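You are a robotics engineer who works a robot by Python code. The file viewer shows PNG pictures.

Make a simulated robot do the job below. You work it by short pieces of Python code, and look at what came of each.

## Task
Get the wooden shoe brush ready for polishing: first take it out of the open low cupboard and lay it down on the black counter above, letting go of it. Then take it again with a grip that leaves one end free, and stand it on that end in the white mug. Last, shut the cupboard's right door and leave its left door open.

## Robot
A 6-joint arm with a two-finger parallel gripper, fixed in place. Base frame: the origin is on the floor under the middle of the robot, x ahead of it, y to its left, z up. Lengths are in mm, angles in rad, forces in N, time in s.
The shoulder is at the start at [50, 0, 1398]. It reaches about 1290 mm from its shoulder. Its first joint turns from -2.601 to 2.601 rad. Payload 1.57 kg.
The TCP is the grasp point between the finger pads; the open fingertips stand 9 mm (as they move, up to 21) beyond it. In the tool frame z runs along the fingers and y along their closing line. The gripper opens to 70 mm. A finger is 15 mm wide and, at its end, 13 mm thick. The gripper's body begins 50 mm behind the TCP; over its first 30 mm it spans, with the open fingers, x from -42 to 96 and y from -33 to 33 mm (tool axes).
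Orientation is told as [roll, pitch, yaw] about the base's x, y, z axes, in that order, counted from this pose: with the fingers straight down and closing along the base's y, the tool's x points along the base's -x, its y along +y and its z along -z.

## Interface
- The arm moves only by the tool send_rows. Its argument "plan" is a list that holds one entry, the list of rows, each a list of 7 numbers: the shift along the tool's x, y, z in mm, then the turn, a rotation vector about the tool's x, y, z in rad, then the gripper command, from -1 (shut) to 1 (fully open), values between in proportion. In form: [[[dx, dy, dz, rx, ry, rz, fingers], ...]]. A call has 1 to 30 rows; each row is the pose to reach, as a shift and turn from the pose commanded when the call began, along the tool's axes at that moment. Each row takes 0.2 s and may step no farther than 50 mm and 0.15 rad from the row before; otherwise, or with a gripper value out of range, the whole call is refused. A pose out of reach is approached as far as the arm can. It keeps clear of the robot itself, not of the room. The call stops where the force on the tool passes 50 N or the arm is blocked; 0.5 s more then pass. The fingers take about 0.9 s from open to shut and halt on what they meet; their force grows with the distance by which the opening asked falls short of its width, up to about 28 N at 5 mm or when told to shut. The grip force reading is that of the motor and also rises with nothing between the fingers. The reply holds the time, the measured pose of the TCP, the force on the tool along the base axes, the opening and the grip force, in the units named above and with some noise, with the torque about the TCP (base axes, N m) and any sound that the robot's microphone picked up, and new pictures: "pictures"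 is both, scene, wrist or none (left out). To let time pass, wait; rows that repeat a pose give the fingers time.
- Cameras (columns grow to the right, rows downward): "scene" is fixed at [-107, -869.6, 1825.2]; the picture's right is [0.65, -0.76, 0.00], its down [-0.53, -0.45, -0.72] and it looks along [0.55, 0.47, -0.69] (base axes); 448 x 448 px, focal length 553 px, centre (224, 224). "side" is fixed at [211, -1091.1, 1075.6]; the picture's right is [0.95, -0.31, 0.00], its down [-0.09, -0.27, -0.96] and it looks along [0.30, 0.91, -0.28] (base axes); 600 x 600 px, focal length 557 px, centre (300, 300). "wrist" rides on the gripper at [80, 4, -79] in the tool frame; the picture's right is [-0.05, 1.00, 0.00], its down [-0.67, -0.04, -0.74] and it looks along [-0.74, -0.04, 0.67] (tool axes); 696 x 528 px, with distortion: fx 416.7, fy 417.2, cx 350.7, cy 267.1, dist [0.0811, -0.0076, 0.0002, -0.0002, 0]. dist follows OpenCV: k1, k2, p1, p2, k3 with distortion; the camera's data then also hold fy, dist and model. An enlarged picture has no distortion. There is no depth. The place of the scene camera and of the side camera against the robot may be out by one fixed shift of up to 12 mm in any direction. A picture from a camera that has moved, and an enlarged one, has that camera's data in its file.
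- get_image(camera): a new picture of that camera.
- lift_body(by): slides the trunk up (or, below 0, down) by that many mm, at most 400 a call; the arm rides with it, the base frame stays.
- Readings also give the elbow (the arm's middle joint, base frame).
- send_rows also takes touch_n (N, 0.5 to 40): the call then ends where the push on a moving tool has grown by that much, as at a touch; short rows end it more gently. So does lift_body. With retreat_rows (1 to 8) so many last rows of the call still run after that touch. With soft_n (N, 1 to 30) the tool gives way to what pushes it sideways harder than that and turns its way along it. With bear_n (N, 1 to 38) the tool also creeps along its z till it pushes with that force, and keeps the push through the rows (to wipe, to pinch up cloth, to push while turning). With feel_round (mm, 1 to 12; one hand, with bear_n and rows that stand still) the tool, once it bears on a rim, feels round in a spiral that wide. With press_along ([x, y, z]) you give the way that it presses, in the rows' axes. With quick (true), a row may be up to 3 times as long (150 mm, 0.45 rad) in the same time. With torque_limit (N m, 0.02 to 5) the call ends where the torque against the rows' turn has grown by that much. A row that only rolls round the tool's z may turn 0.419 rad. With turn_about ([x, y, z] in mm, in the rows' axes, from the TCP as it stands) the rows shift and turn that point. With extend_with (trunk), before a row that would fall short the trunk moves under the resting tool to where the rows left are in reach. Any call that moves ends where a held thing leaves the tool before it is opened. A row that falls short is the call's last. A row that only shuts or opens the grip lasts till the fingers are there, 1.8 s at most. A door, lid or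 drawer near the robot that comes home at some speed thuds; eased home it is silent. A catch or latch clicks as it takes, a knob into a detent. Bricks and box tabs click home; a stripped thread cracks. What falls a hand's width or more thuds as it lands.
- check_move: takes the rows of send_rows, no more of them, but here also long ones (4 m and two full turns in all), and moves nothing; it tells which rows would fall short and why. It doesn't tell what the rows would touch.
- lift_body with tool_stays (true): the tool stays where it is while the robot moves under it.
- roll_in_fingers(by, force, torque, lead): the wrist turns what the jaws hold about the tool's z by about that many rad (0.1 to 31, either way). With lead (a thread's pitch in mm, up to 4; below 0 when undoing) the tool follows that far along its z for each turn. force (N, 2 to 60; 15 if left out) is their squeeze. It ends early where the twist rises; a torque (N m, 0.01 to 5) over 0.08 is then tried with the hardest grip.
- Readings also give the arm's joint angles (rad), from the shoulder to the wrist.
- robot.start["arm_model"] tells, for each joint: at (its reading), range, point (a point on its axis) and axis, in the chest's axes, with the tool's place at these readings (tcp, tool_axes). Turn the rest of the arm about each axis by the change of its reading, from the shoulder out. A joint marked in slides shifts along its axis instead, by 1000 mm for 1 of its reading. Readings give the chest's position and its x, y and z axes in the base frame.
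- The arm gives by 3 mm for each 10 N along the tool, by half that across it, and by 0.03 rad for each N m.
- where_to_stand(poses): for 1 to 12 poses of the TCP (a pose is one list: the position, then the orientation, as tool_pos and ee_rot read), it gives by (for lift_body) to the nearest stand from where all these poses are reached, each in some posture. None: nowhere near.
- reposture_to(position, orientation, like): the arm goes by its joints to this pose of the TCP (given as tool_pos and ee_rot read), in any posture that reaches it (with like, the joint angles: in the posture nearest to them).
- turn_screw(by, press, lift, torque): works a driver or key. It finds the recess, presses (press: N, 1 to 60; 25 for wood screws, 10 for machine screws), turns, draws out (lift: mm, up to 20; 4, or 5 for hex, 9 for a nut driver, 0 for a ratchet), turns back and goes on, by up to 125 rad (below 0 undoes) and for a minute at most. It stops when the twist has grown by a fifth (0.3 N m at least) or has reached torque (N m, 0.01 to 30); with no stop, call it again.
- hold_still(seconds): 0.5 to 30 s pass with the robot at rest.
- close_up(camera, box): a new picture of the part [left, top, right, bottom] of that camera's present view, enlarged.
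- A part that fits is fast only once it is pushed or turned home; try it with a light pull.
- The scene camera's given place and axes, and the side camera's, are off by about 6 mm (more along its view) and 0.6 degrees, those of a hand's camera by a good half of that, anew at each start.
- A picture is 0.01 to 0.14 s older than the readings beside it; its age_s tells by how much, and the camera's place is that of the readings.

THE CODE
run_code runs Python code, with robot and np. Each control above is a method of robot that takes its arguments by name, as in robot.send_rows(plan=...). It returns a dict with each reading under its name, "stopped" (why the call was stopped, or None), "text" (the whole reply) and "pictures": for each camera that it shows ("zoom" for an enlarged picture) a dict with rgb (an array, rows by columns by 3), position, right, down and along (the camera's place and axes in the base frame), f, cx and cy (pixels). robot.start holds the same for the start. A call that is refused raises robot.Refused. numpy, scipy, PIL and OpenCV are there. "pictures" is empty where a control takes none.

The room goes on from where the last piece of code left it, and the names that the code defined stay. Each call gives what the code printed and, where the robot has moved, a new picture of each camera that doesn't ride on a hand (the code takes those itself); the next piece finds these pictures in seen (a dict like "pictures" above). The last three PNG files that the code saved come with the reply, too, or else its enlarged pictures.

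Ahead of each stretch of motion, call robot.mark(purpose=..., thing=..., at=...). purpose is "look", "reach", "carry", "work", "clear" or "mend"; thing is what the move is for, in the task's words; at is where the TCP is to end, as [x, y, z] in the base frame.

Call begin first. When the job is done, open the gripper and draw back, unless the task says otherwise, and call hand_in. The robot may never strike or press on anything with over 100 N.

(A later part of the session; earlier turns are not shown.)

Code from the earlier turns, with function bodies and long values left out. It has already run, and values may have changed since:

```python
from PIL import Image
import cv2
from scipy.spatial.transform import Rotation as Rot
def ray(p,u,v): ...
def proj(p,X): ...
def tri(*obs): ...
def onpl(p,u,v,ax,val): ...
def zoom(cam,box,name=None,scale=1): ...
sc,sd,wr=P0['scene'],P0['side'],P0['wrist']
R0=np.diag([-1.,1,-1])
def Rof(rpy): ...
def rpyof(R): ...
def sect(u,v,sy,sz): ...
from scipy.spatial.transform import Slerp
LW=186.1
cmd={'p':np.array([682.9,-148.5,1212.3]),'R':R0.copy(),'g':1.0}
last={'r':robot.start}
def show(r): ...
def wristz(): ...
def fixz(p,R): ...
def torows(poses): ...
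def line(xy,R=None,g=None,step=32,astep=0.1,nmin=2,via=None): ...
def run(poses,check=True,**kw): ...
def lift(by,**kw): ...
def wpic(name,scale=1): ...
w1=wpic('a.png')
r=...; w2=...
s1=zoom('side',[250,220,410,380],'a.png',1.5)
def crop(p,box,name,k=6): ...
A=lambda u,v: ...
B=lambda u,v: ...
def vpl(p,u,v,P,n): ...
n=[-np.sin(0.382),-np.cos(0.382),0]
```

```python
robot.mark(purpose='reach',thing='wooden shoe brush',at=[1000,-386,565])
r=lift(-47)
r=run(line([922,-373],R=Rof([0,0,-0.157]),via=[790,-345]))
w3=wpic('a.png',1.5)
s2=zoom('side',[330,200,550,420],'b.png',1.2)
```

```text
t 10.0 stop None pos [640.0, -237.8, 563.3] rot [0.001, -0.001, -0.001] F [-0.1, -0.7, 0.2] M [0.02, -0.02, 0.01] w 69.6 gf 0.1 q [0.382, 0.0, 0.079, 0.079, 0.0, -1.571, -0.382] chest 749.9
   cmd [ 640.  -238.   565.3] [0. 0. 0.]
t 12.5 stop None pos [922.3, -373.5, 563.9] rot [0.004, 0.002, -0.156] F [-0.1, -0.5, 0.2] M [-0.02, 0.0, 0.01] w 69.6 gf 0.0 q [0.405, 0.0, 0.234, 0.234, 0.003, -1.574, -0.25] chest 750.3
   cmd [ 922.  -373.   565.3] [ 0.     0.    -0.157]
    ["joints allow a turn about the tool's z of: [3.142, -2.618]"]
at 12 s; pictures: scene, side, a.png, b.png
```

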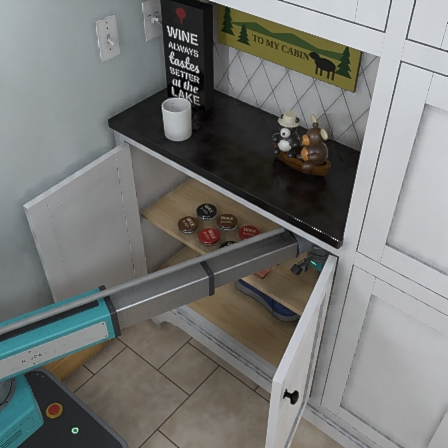

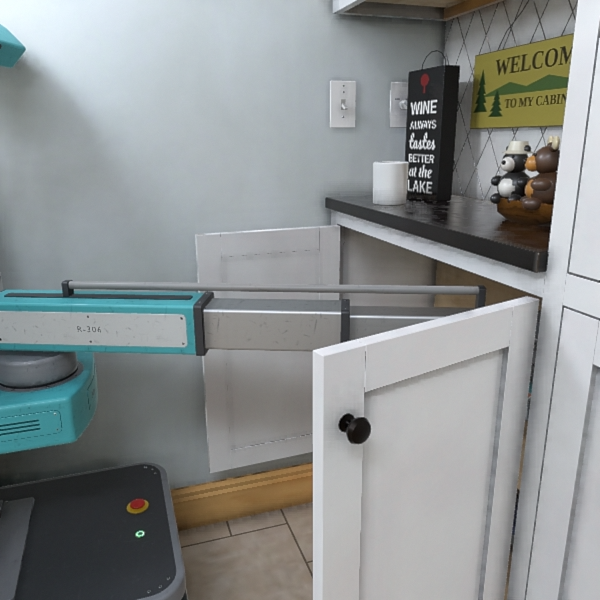

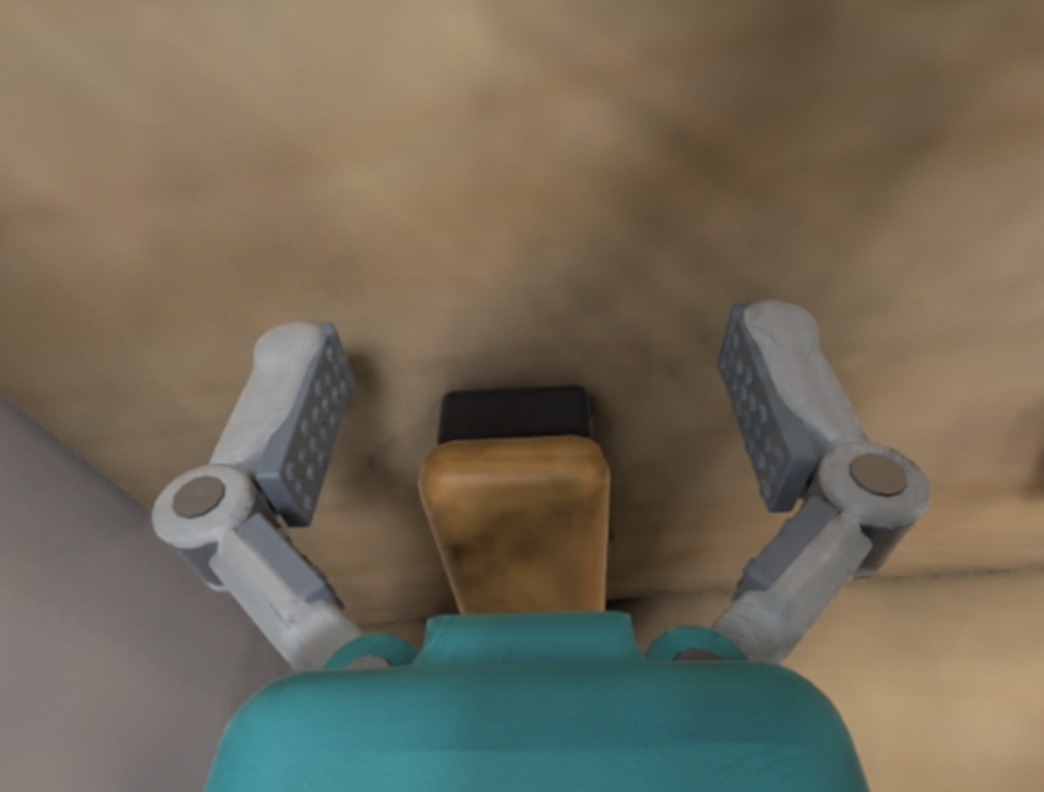

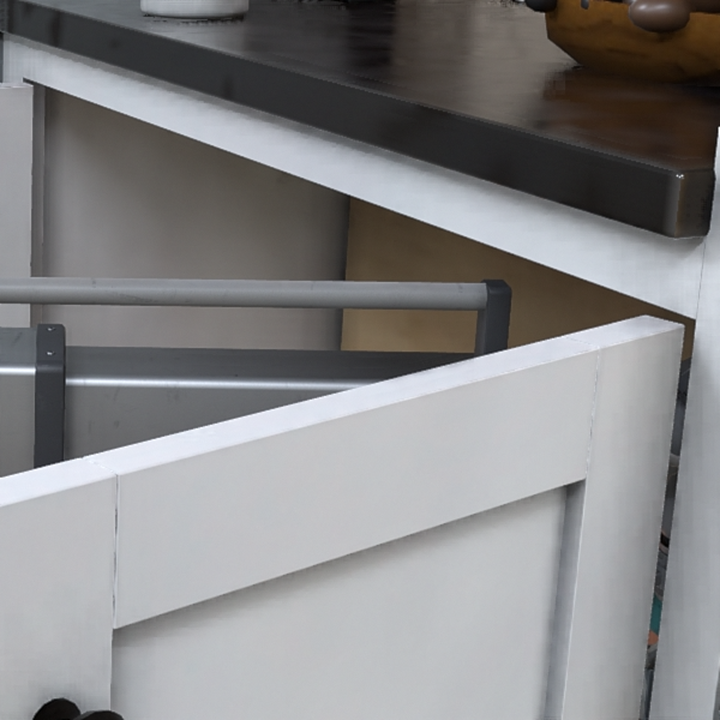

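```python
C=lambda u,v:(w3,u/1.5-0.5,v/1.5-0.5)
print('bristle foot',tri(A(110,441),C(446,392)),tri(A(223,447),C(586,386)))
print('wood bottom',tri(A(157,478),C(513,437)))
print('wood top',tri(A(157,517),C(514,484)))
for zt in (562,566,570):
    e=[onpl(*C(u,v),2,zt) for u,v in [(420,490),(610,480),(458,612),(606,608)]]
    print(zt,(e[0]+e[1])/2,(e[2]+e[3])/2,np.linalg.norm(e[0]-e[1]), 'far',onpl(*A(182,719),2,zt+3))
print('finger tips', [onpl(*C(u,v),2,555) for u,v in [(335,325),(354,378),(735,306),(720,362)]])
print('back',onpl(*C(900,577),2,534))
```

```text
bristle foot (array([ 948.6, -398.2,  538.8]), [0.8, 0.8]) (array([ 960.5, -365. ,  532.4]), [0.4, 0.4])
wood bottom (array([ 961.9, -384.8,  544.2]), [0.2, 0.2])
wood top (array([ 976.9, -387.8,  548.1]), [0.2, 0.2])
562 [ 957.8 -383.4  562. ] [1024.6  -393.05  562.  ] 43.93313100610969 far [1071.  -397.9  565. ]
566 [ 952.05 -382.05  566.  ] [1015.6 -391.2  566. ] 41.81219917679528 far [1064.7 -395.8  569. ]
570 [ 946.4 -380.7  570. ] [1006.65 -389.4   570.  ] 39.69130887234632 far [1058.4 -393.8  573. ]
finger tips [array([ 909.5, -406.7,  555. ]), array([ 923.5, -409.1,  555. ]), array([ 920.5, -333.9,  555. ]), array([ 934.5, -336.2,  555. ])]
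back [1084.3 -266.6  534. ]
at 12 s; pictures: none, as the robot has not moved
```

```python
robot.mark(purpose='reach',thing='wooden shoe brush',at=[1005,-389,565])
ps=line([1005,-389],R=Rof([0,0,-0.146]),step=18,via=[955,-381.5])
ps.append((ps[-1][0],ps[-1][1],-1.0))
r=run(ps)
w4=wpic('a.png',1.5)
```

```text
t 15.0 stop None pos [1004.9, -388.2, 566.1] rot [-0.002, -0.001, -0.145] F [-0.1, -0.8, 2.7] M [-0.01, -0.02, -0.03] w 43.9 gf 27.6 q [0.386, 0.0, 0.276, 0.276, -0.002, -1.569, -0.239] chest 752.3
   cmd [1005.  -389.   565.3] [ 0.     0.    -0.146]
    ["joints allow a turn about the tool's z of: [3.142, -2.618]"]
at 15 s; pictures: scene, side, a.png
```

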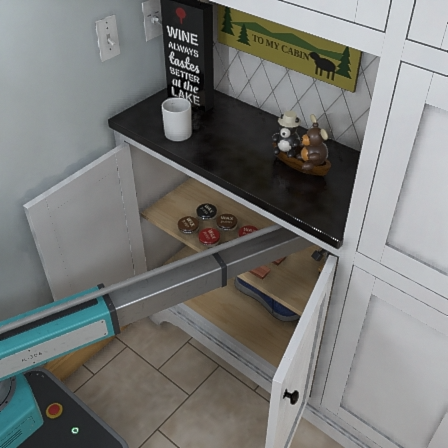

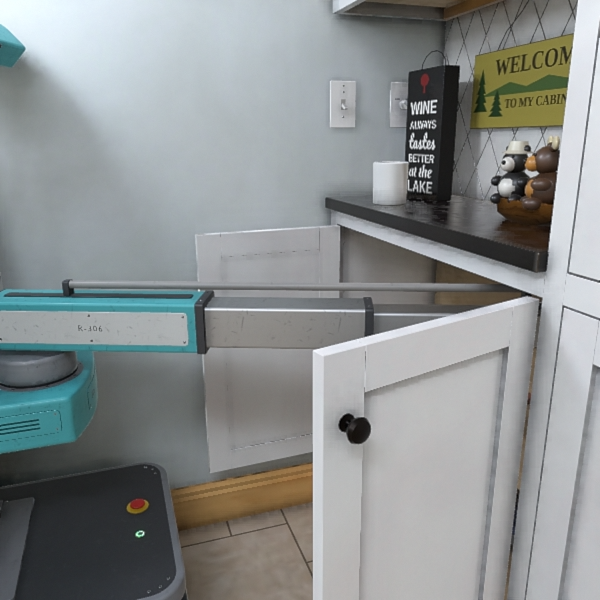

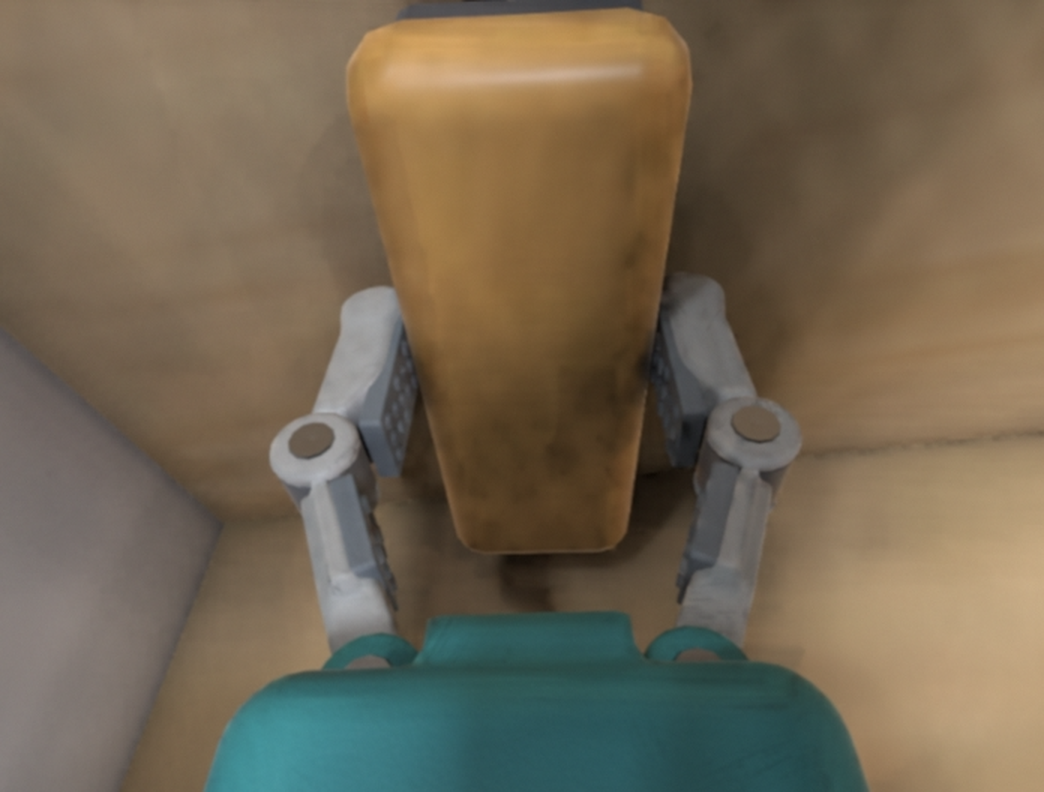

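```python
robot.mark(purpose='carry',thing='wooden shoe brush',at=[830,-45,960])
r=lift(14)
assert not r['stopped']
r=run(line([645,-34],R=Rof([0,0,-0.058]),via=[630,-300],step=32))
assert not r['stopped']
w5=wpic('b.png')
r=lift(400)
w6=wpic('a.png',1.5)
s3=zoom('side',[290,140,440,290],'c.png',1.5)
```

```text
t 15.9 stop None pos [1003.5, -389.0, 580.6] rot [-0.002, 0.001, -0.145] F [0.9, 0.2, -2.0] M [0.01, 0.02, 0.02] w 43.9 gf 27.5 q [0.386, 0.0, 0.276, 0.276, -0.002, -1.569, -0.239] chest 765.5
   cmd [1005.  -389.   579.3] [ 0.     0.    -0.146]
t 20.5 stop None pos [644.7, -33.1, 579.6] rot [-0.001, 0.005, -0.061] F [-0.1, 0.1, -1.1] M [0.0, 0.0, 0.01] w 43.9 gf 27.3 q [0.056, 0.0, 0.058, 0.058, -0.002, -1.576, 0.005] chest 765.4
   cmd [645.  -34.  579.3] [ 0.     0.    -0.058]
    ["joints allow a turn about the tool's z of: [2.967, -2.967]"]
t 25.4 stop None pos [644.6, -33.3, 980.5] rot [-0.001, 0.005, -0.061] F [0.1, 0.1, -0.3] M [0.03, 0.03, -0.03] w 43.9 gf 27.7 q [0.056, 0.0, 0.058, 0.058, -0.002, -1.576, 0.005] chest 1163.9
   cmd [645.  -34.  979.3] [ 0.     0.    -0.058]
at 25 s; pictures: scene, side, b.png, a.png, c.png
```

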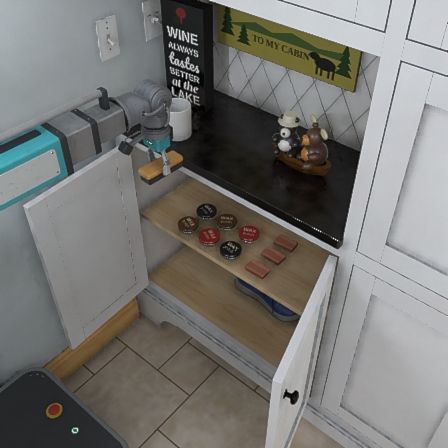

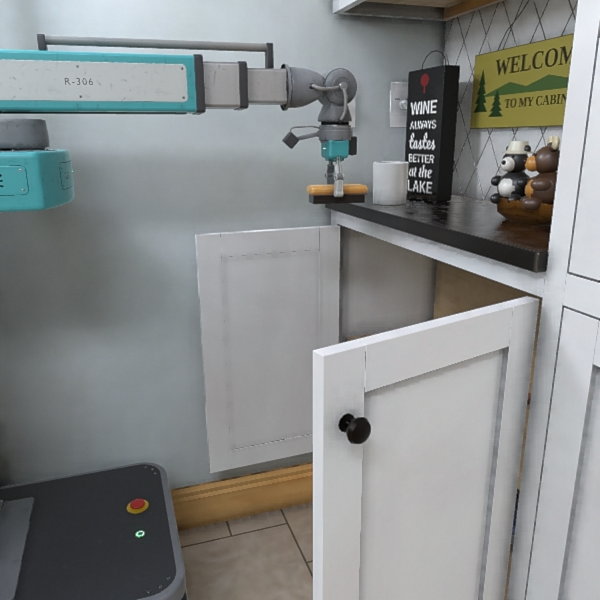

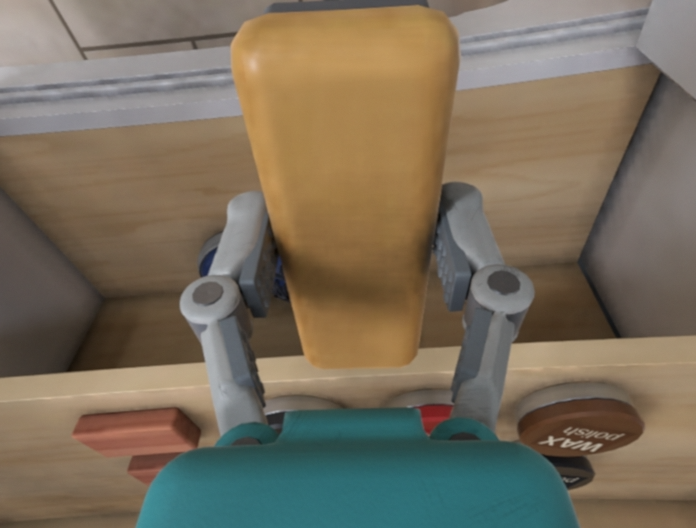

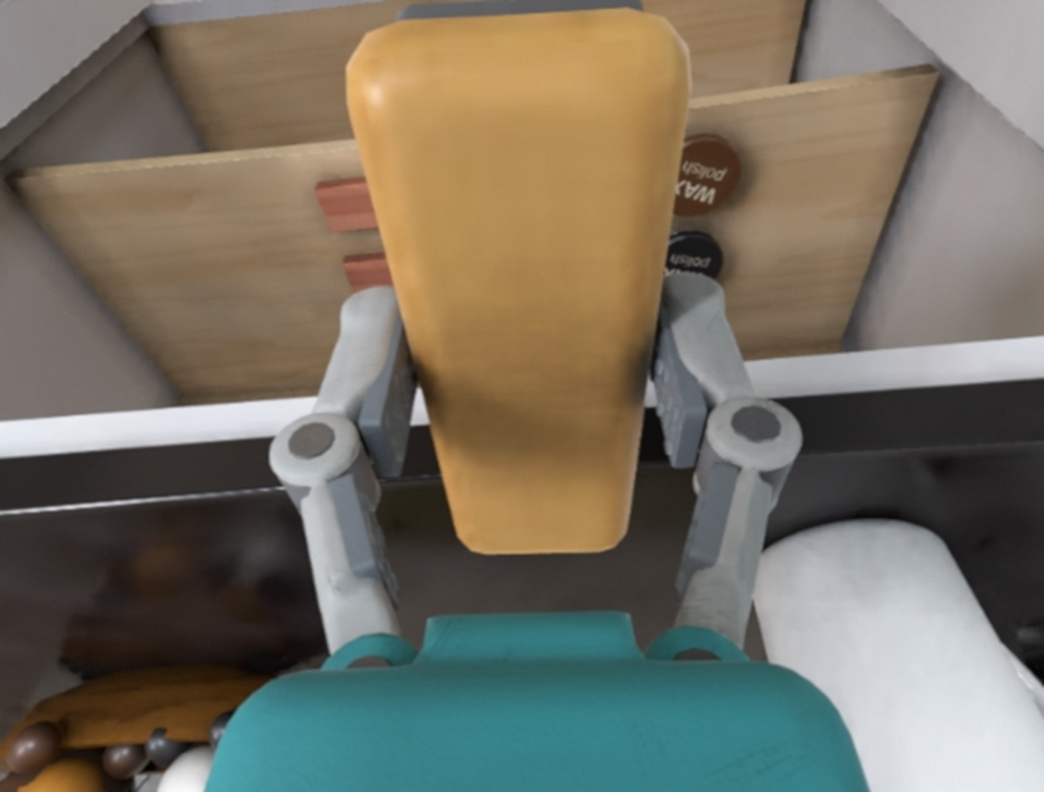

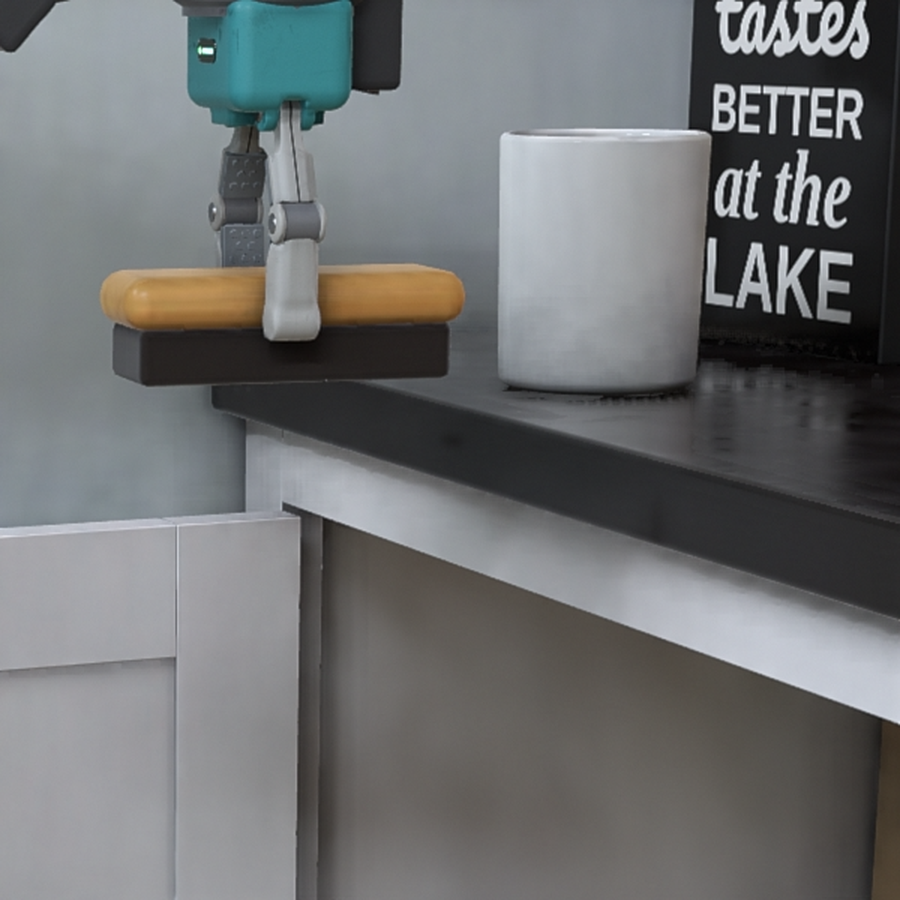

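```python
c3=zoom('scene',[115,115,195,195],'a.png',2)
s4=zoom('side',[275,110,375,210],'b.png',1.5)
D=lambda u,v:(w6,u/1.5-0.5,v/1.5-0.5)
for z in (920,925,930):
    print(z,onpl(*D(200,496),2,z),onpl(wr,400,55,2,z),onpl(wr,300,60,2,z),'mugfoot',onpl(*D(850,520),2,z))
for zt in (974,977,980):
    e=[onpl(*D(u,v),2,zt) for u,v in [(347,90),(690,80),(456,530),(629,527)]]
    print(zt,(e[0]+e[1])/2,(e[2]+e[3])/2,np.linalg.norm(e[0]-e[1]),np.linalg.norm(e[2]-e[3]), 'far',onpl(*D(540,554),2,zt+3),'near',onpl(*D(518,14),2,zt-11))
E=lambda u,v:(s3,u/1.5-.5,v/1.5-.5)
print('finger tip',onpl(*E(293,340),1,-60),'knuckle',onpl(*E(297,220),1,-64))
print('bristle bottom',onpl(*E(143,385),1,-48),onpl(*E(448,376),1,-55),'wood bot',onpl(*E(350,326),1,-53),'top',onpl(*E(350,268),1,-40))
print('ends',onpl(*E(101,295),1,-13),onpl(*E(465,295),1,-55))
print('mug',onpl(*E(500,133),1,96),onpl(*E(711,133),1,59),onpl(*E(605,132),1,78),onpl(*E(598,393),1,45))
```

```text
920 [ 755.4 -171.4  920. ] [ 750.3 -108.7  920. ] [ 749.9 -193.4  920. ] mugfoot [801.4  80.6 920. ]
925 [ 748.5 -166.   925. ] [ 748.3 -109.1  925. ] [ 747.9 -192.7  925. ] mugfoot [792.8  76.8 925. ]
930 [ 741.5 -160.6  930. ] [ 746.3 -109.6  930. ] [ 745.9 -192.   930. ] mugfoot [784.1  73.1 930. ]
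974 [597.55 -28.4  974.  ] [704.95 -35.6  974.  ] 43.158892478839164 44.13898503590675 far [712.6 -36.9 977. ] near [593.1 -27.9 963. ]
977 [596.35 -28.25 977.  ] [699.9 -35.1 977. ] 41.6473288459176 42.536102313211536 far [707.  -36.4 980. ] near [592.2 -27.8 966. ]
980 [595.2  -28.05 980.  ] [694.9 -34.7 980. ] 40.04460013534908 40.92529779977172 far [701.5 -35.9 983. ] near [591.3 -27.6 969. ]
finger tip [628.  -60.  964.7] knuckle [ 626.9  -64.  1003.5]
bristle bottom [580.1 -48.  950.4] [686.3 -55.  950.4] wood bot [651.1 -53.  967.9] top [656.1 -40.  985.7]
ends [577.3 -13.  976.7] [691.5 -55.  977.1]
mug [ 773.9   96.  1022.8] [ 843.2   59.  1023.4] [ 808.8   78.  1023.5] [793.8  45.  929.9]
at 25 s; pictures: a.png, b.png
```

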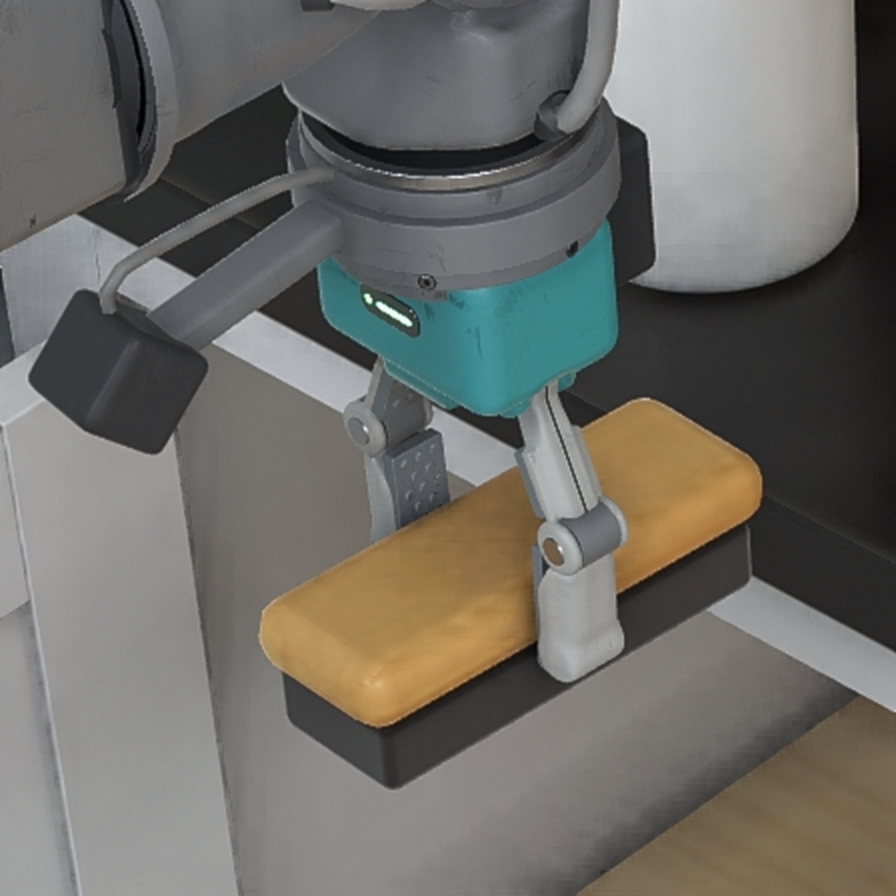

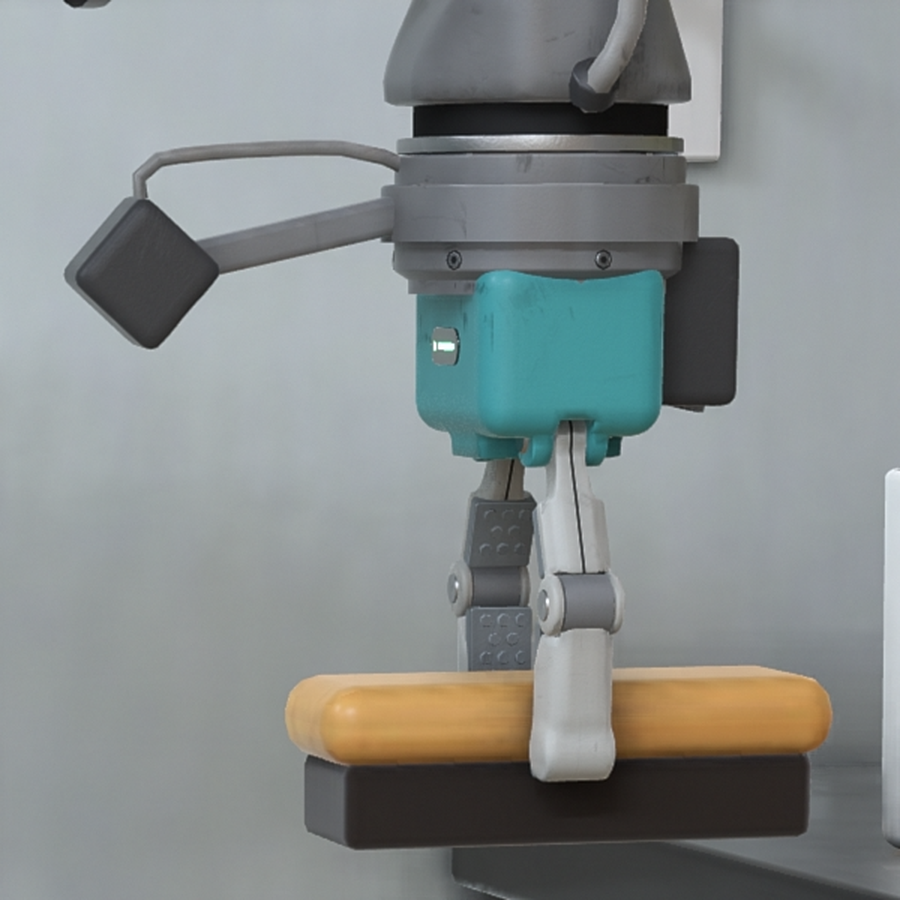

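```python
robot.mark(purpose='carry',thing='wooden shoe brush',at=[826,-45,958])
r=run(line([826,-45],step=28))
assert not r['stopped']
w7=wpic('b.png',1.5)
r=lift(-27,touch_n=3)
s5=zoom('side',[350,120,470,240],'a.png',1.5)
```

```text
t 27.3 stop None pos [826.5, -42.9, 979.9] rot [-0.001, 0.005, -0.061] F [0.4, 0.0, -1.2] M [0.01, 0.03, -0.03] w 43.9 gf 27.7 q [0.056, 0.0, 0.148, 0.148, -0.002, -1.576, 0.005] chest 1164.6
   cmd [826.  -45.  979.3] [ 0.     0.    -0.058]
    ["joints allow a turn about the tool's z of: [2.967, -2.967]"]
t 29.4 stop the force on the tool changed by as much as was asked; the commanded pose is now the measured one pos [826.3, -44.8, 957.0] rot [-0.001, 0.005, -0.061] F [-0.6, 0.1, 0.3] M [0.02, 0.0, 0.02] w 43.9 gf 27.5 q [0.058, 0.0, 0.15, 0.15, -0.002, -1.576, 0.003] chest 1144.4
   cmd [826.  -45.  959.1] [ 0.     0.    -0.058]
    ['stopped: the force on the tool changed by as much as was asked; the commanded pose is now the measured one']
at 29 s; pictures: scene, side, b.png, a.png
```

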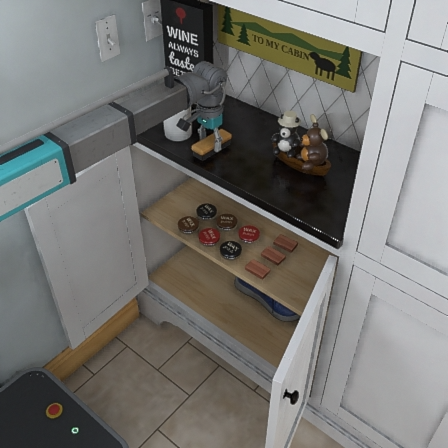

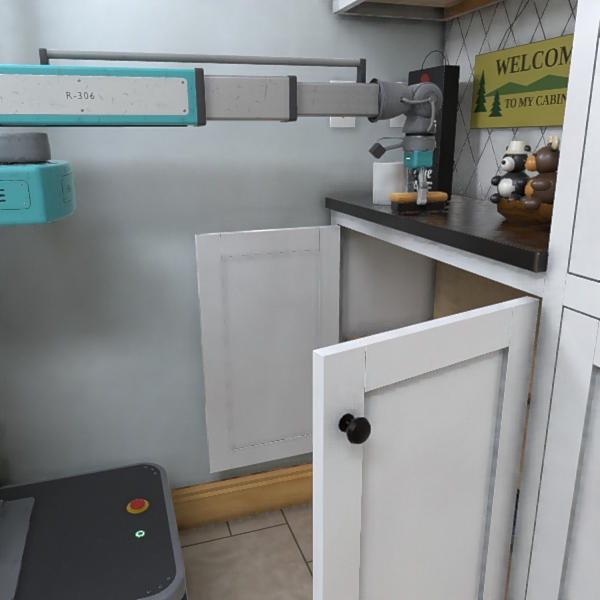

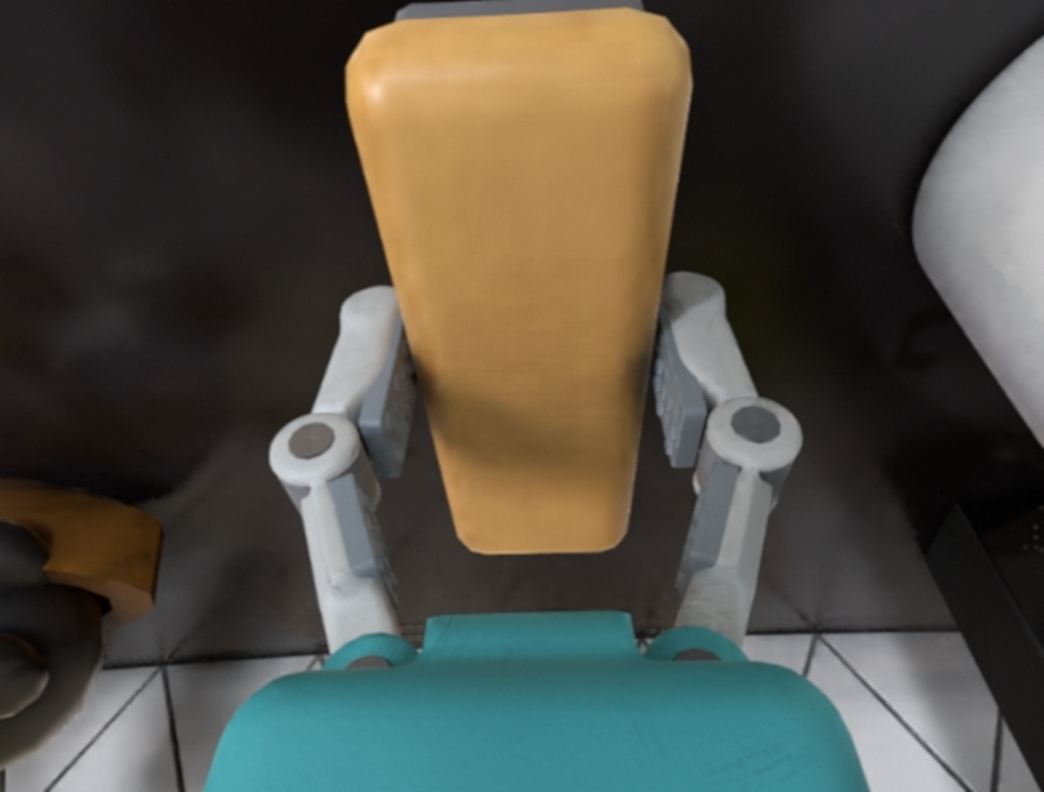

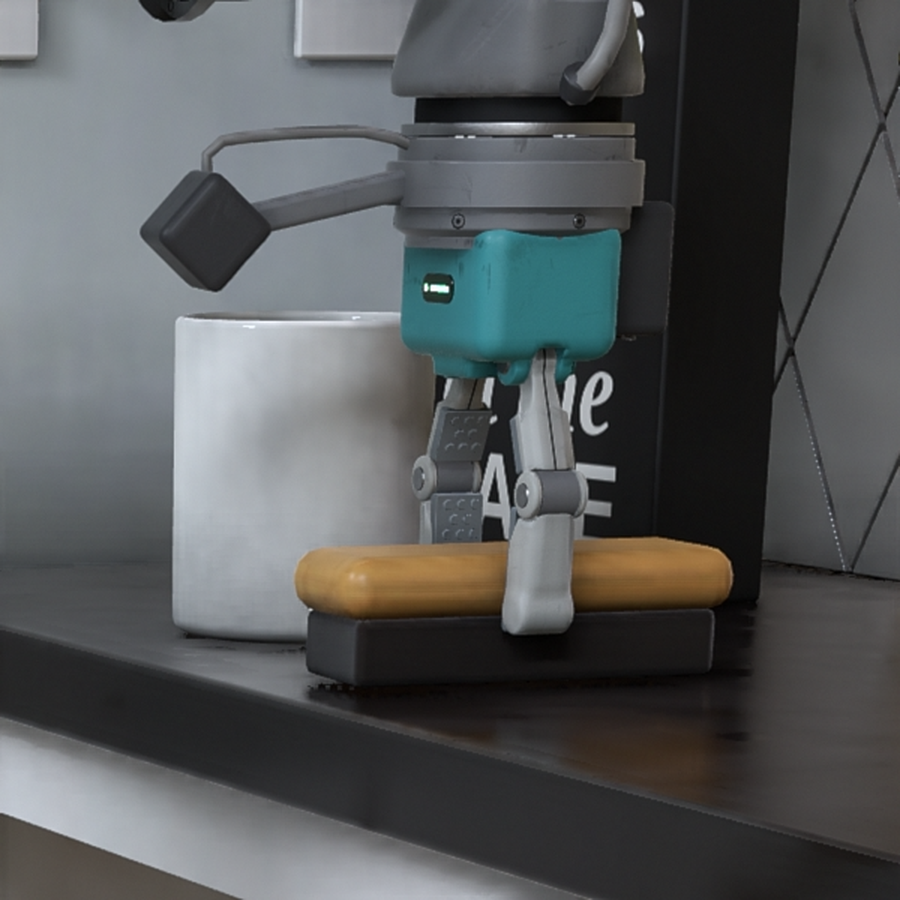

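```python
cmd['p']=np.array([826.2,-44.6,957.8]);cmd['R']=Rof([-0.001,0.005,-0.061])
robot.mark(purpose='clear',thing='wooden shoe brush',at=[826,-45,993])
r=run([(cmd['p'],cmd['R'],1.0)])
r=lift(35)
w8=wpic('a.png',1.5)
F=lambda u,v:(w8,u/1.5-0.5,v/1.5-0.5)
s6=zoom('side',[365,130,465,230],'b.png',1.5)
c6=zoom('scene',[160,95,240,175],'c.png',2)
ps=line([879.5,-48.2],R=Rof([0,0.262,-0.061]),step=16,astep=0.07)
print(robot.check_move(plan=[torows(ps)])['text'])
```

```text
t 30.4 stop None pos [826.6, -44.8, 956.8] rot [-0.001, 0.005, -0.061] F [0.2, -0.3, 0.0] M [-0.01, 0.02, -0.03] w 70.0 gf 0.1 q [0.058, 0.0, 0.148, 0.148, -0.002, -1.576, 0.003] chest 1144.4
   cmd [826.2 -44.6 957.8] [-0.001  0.005 -0.061]
    ['mean force: [-0.11, 0.19, -0.14]', "joints allow a turn about the tool's z of: [2.967, -2.967]"]
t 31.5 stop None pos [827.2, -45.6, 991.3] rot [-0.001, 0.005, -0.061] F [0.0, -0.1, 0.3] M [0.01, 0.05, 0.01] w 70.0 gf 0.1 q [0.058, 0.0, 0.15, 0.15, -0.002, -1.576, 0.003] chest 1177.8
   cmd [826.2 -44.6 992.8] [-0.001  0.005 -0.061]
every row is in reach
at 31 s; pictures: scene, side, a.png, b.png, c.png
```

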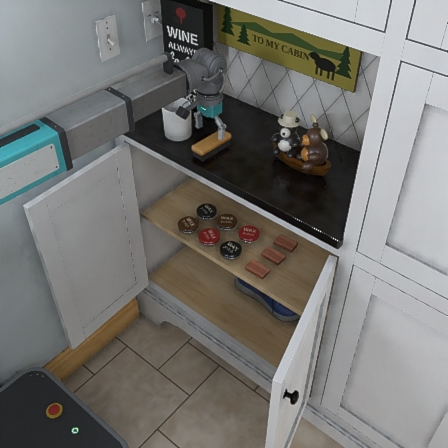

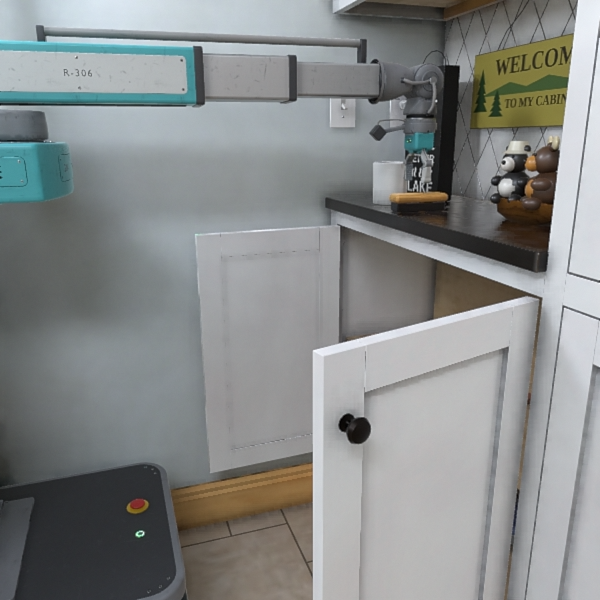

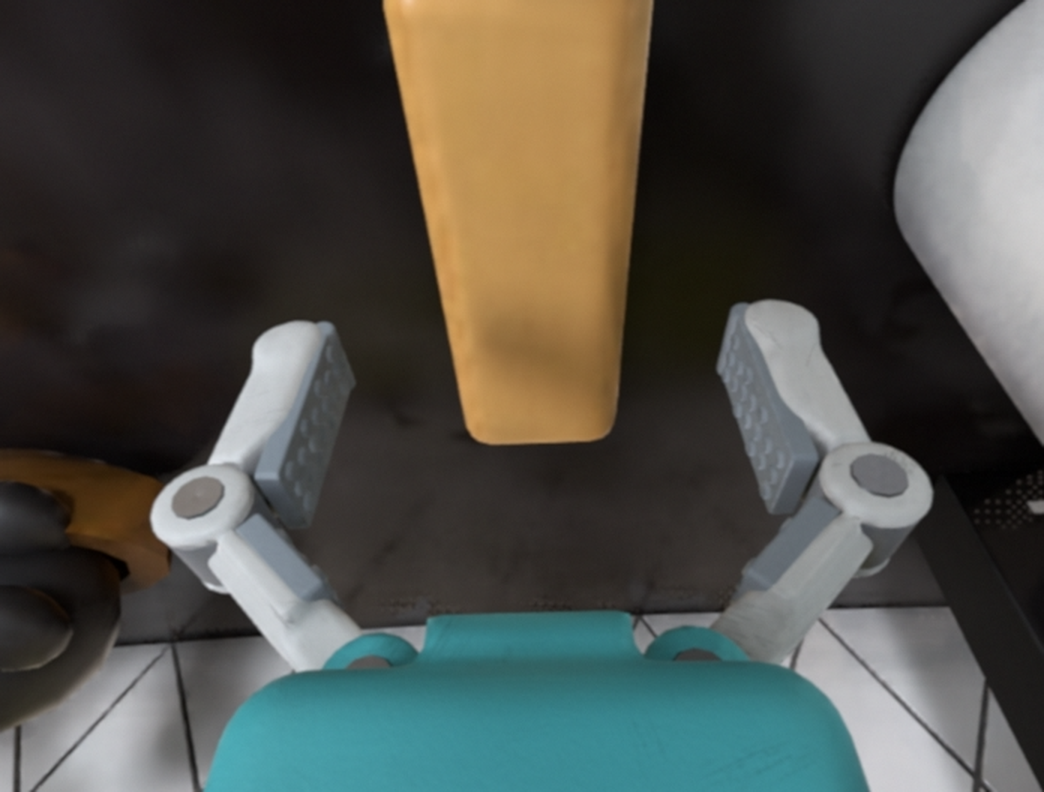

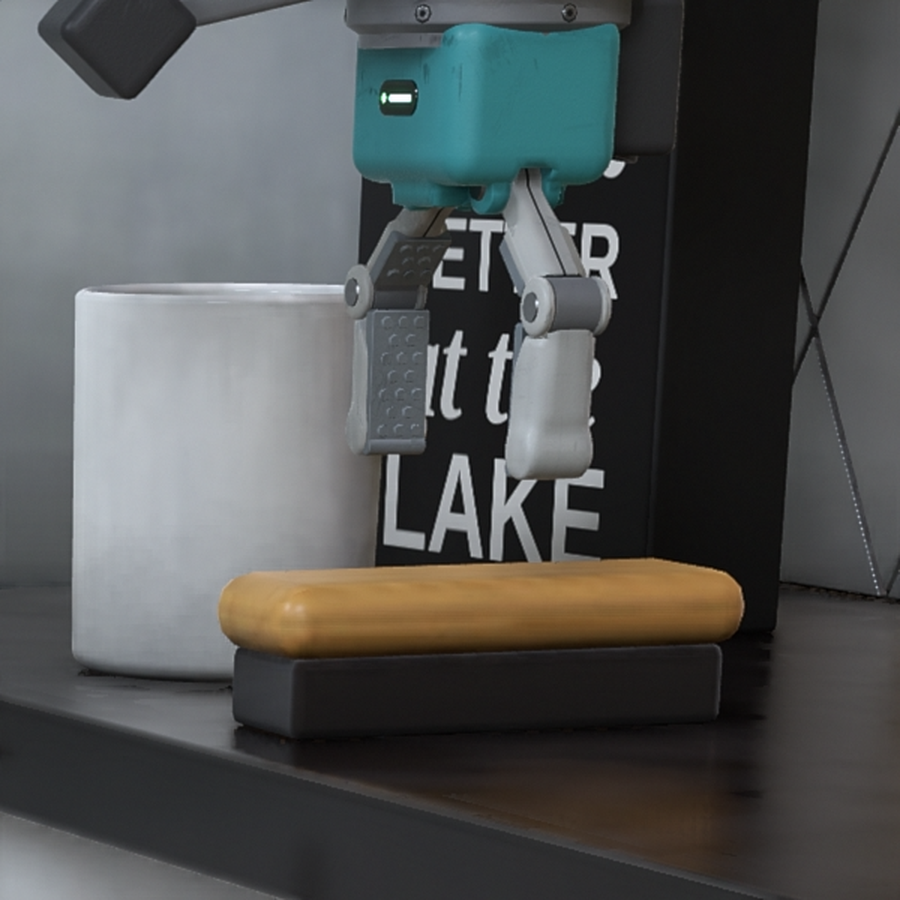

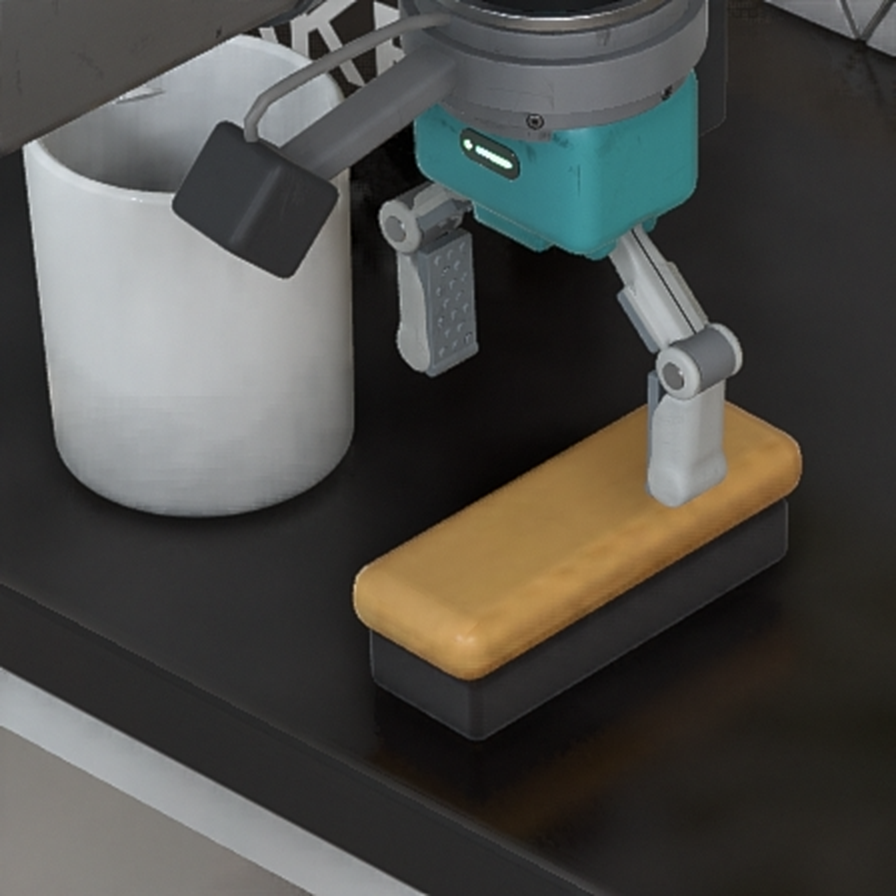

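```python
print('far',[onpl(*F(540,443),2,z) for z in (957,959,961)], 'sides',onpl(*F(466,420),2,955),onpl(*F(616,415),2,955))
robot.mark(purpose='reach',thing='wooden shoe brush',at=[876,-48,957])
r=run(line([875.5,-48.2],R=Rof([0,0.262,-0.061]),step=14,astep=0.06))
r=lift(957-cmd['p'][2])
w9=wpic('a.png',1.5)
s7=zoom('side',[380,130,480,230],'b.png',1.5)
c7=zoom('scene',[175,90,255,170],'c.png',2)
```

```text
far [array([888.4, -46.5, 957. ]), array([885.9, -46.3, 959. ]), array([883.4, -46.1, 961. ])] sides [878.  -66.7 955. ] [880.7 -24.2 955. ]
t 32.9 stop None pos [877.3, -48.6, 998.1] rot [0.001, 0.267, -0.062] F [1.0, 0.4, -0.2] M [0.0, 0.04, 0.0] w 70.0 gf 0.1 q [0.058, 0.0, 0.199, 0.199, 0.002, -1.836, 0.003] chest 1177.8
   cmd [875.5 -48.2 999.1] [ 0.     0.262 -0.061]
    ["joints allow a turn about the tool's z of: [2.967, -2.967]"]
t 34.0 stop None pos [877.0, -46.7, 955.5] rot [-0.001, 0.264, -0.061] F [-0.2, 0.2, 0.5] M [0.01, -0.03, 0.04] w 70.0 gf 0.0 q [0.058, 0.0, 0.199, 0.199, 0.0, -1.836, 0.002] chest 1136.4
   cmd [875.5 -48.2 957. ] [ 0.     0.262 -0.061]
at 34 s; pictures: scene, side, a.png, b.png, c.png
```

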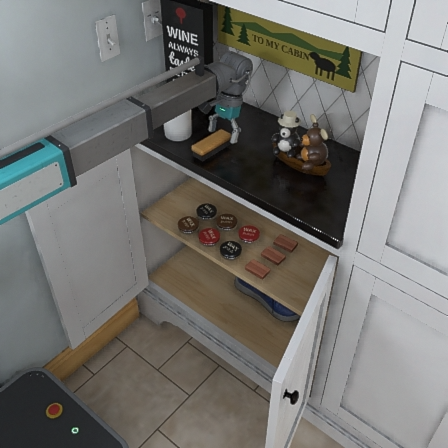

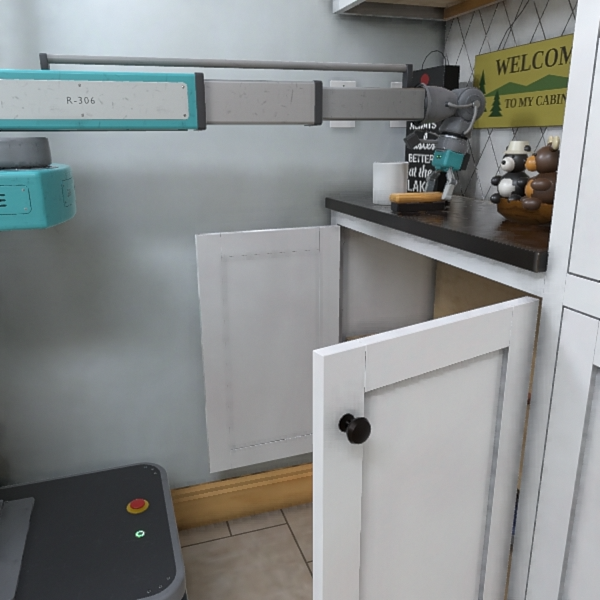

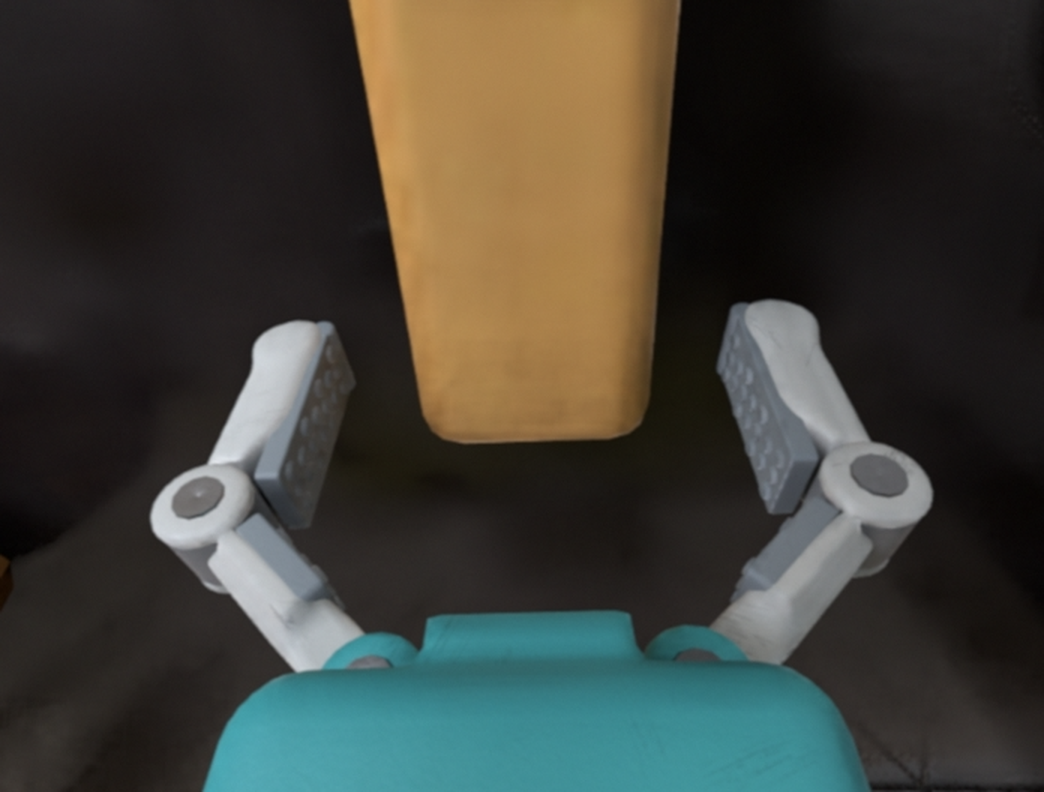

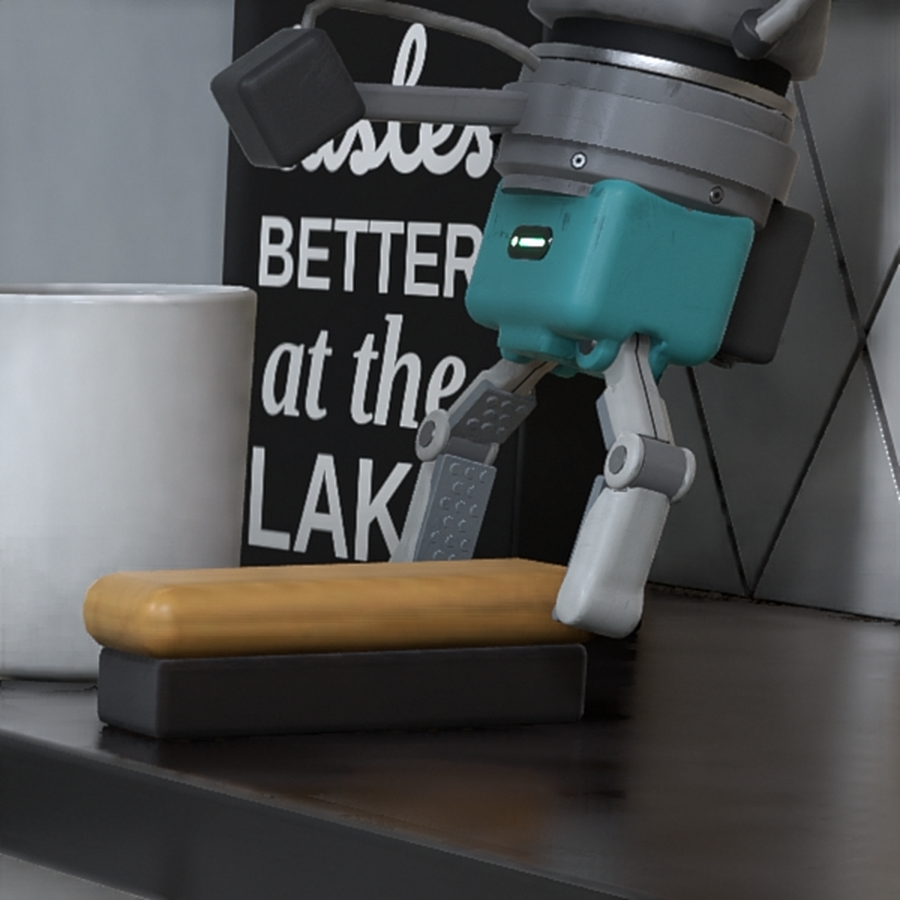

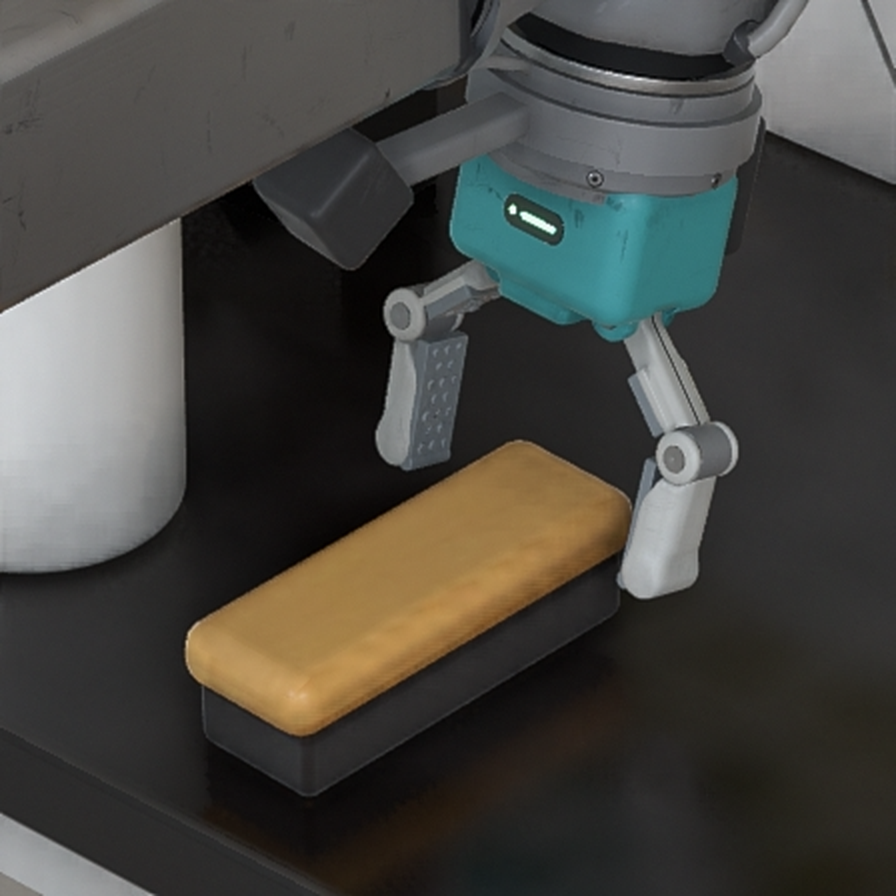

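```python
r=run([(cmd['p'],cmd['R'],-1.0)])
w10=wpic('x.png')
Tg=(np.array(r['tool_pos']),Rof(r['ee_rot']))
assert 38<r['width']<47
robot.mark(purpose='carry',thing='wooden shoe brush',at=[812,78,1040])
r=lift(80)
w11=wpic('x.png')
s8=zoom('side',[370,90,490,210],'b.png',1.3)
def mugov(p,c,rad=39.5,z0=929,z1=1020,k=1):
    im=cv2.resize(p['rgb'],None,fx=k,fy=k,interpolation=cv2.INTER_CUBIC)
    t=np.linspace(0,2*np.pi,90)
    for z in (z0,z1):
        q=proj(p,np.stack([c[0]+rad*np.cos(t),c[1]+rad*np.sin(t),z+0*t],1))
        for u,v in q:
            if abs(u)<3000 and abs(v)<3000: cv2.circle(im,(int(round((u+.5)*k-.5)),int(round((v+.5)*k-.5))),1,(255,0,0),-1)
    return im
c=(826,78)
Image.fromarray(np.vstack([np.hstack([mugov(wr,c),mugov(w6,c)]),np.hstack([mugov(w8,c),mugov(w11,c)])])).save('a.png')
Image.fromarray(np.hstack([w10['rgb'],w11['rgb']])).save('c.png')
```

```text
t 35.3 stop None pos [876.6, -46.9, 955.5] rot [-0.001, 0.263, -0.061] F [-0.4, 0.3, 1.6] M [0.02, 0.01, -0.01] w 44.1 gf 27.9 q [0.058, 0.0, 0.197, 0.197, 0.0, -1.834, 0.002] chest 1136.4
   cmd [875.5 -48.2 957. ] [ 0.     0.262 -0.061]
    ['mean force: [0.12, 0.12, 0.38]', "joints allow a turn about the tool's z of: [2.967, -2.967]"]
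t 36.8 stop None pos [876.0, -48.5, 1034.9] rot [-0.001, 0.263, -0.061] F [-1.5, 0.7, -0.5] M [-0.01, 0.0, 0.0] w 44.1 gf 27.4 q [0.058, 0.0, 0.197, 0.197, 0.0, -1.833, 0.003] chest 1214.8
   cmd [ 875.5  -48.2 1037. ] [ 0.     0.262 -0.061]
at 37 s; pictures: scene, side, b.png, a.png, c.png
```

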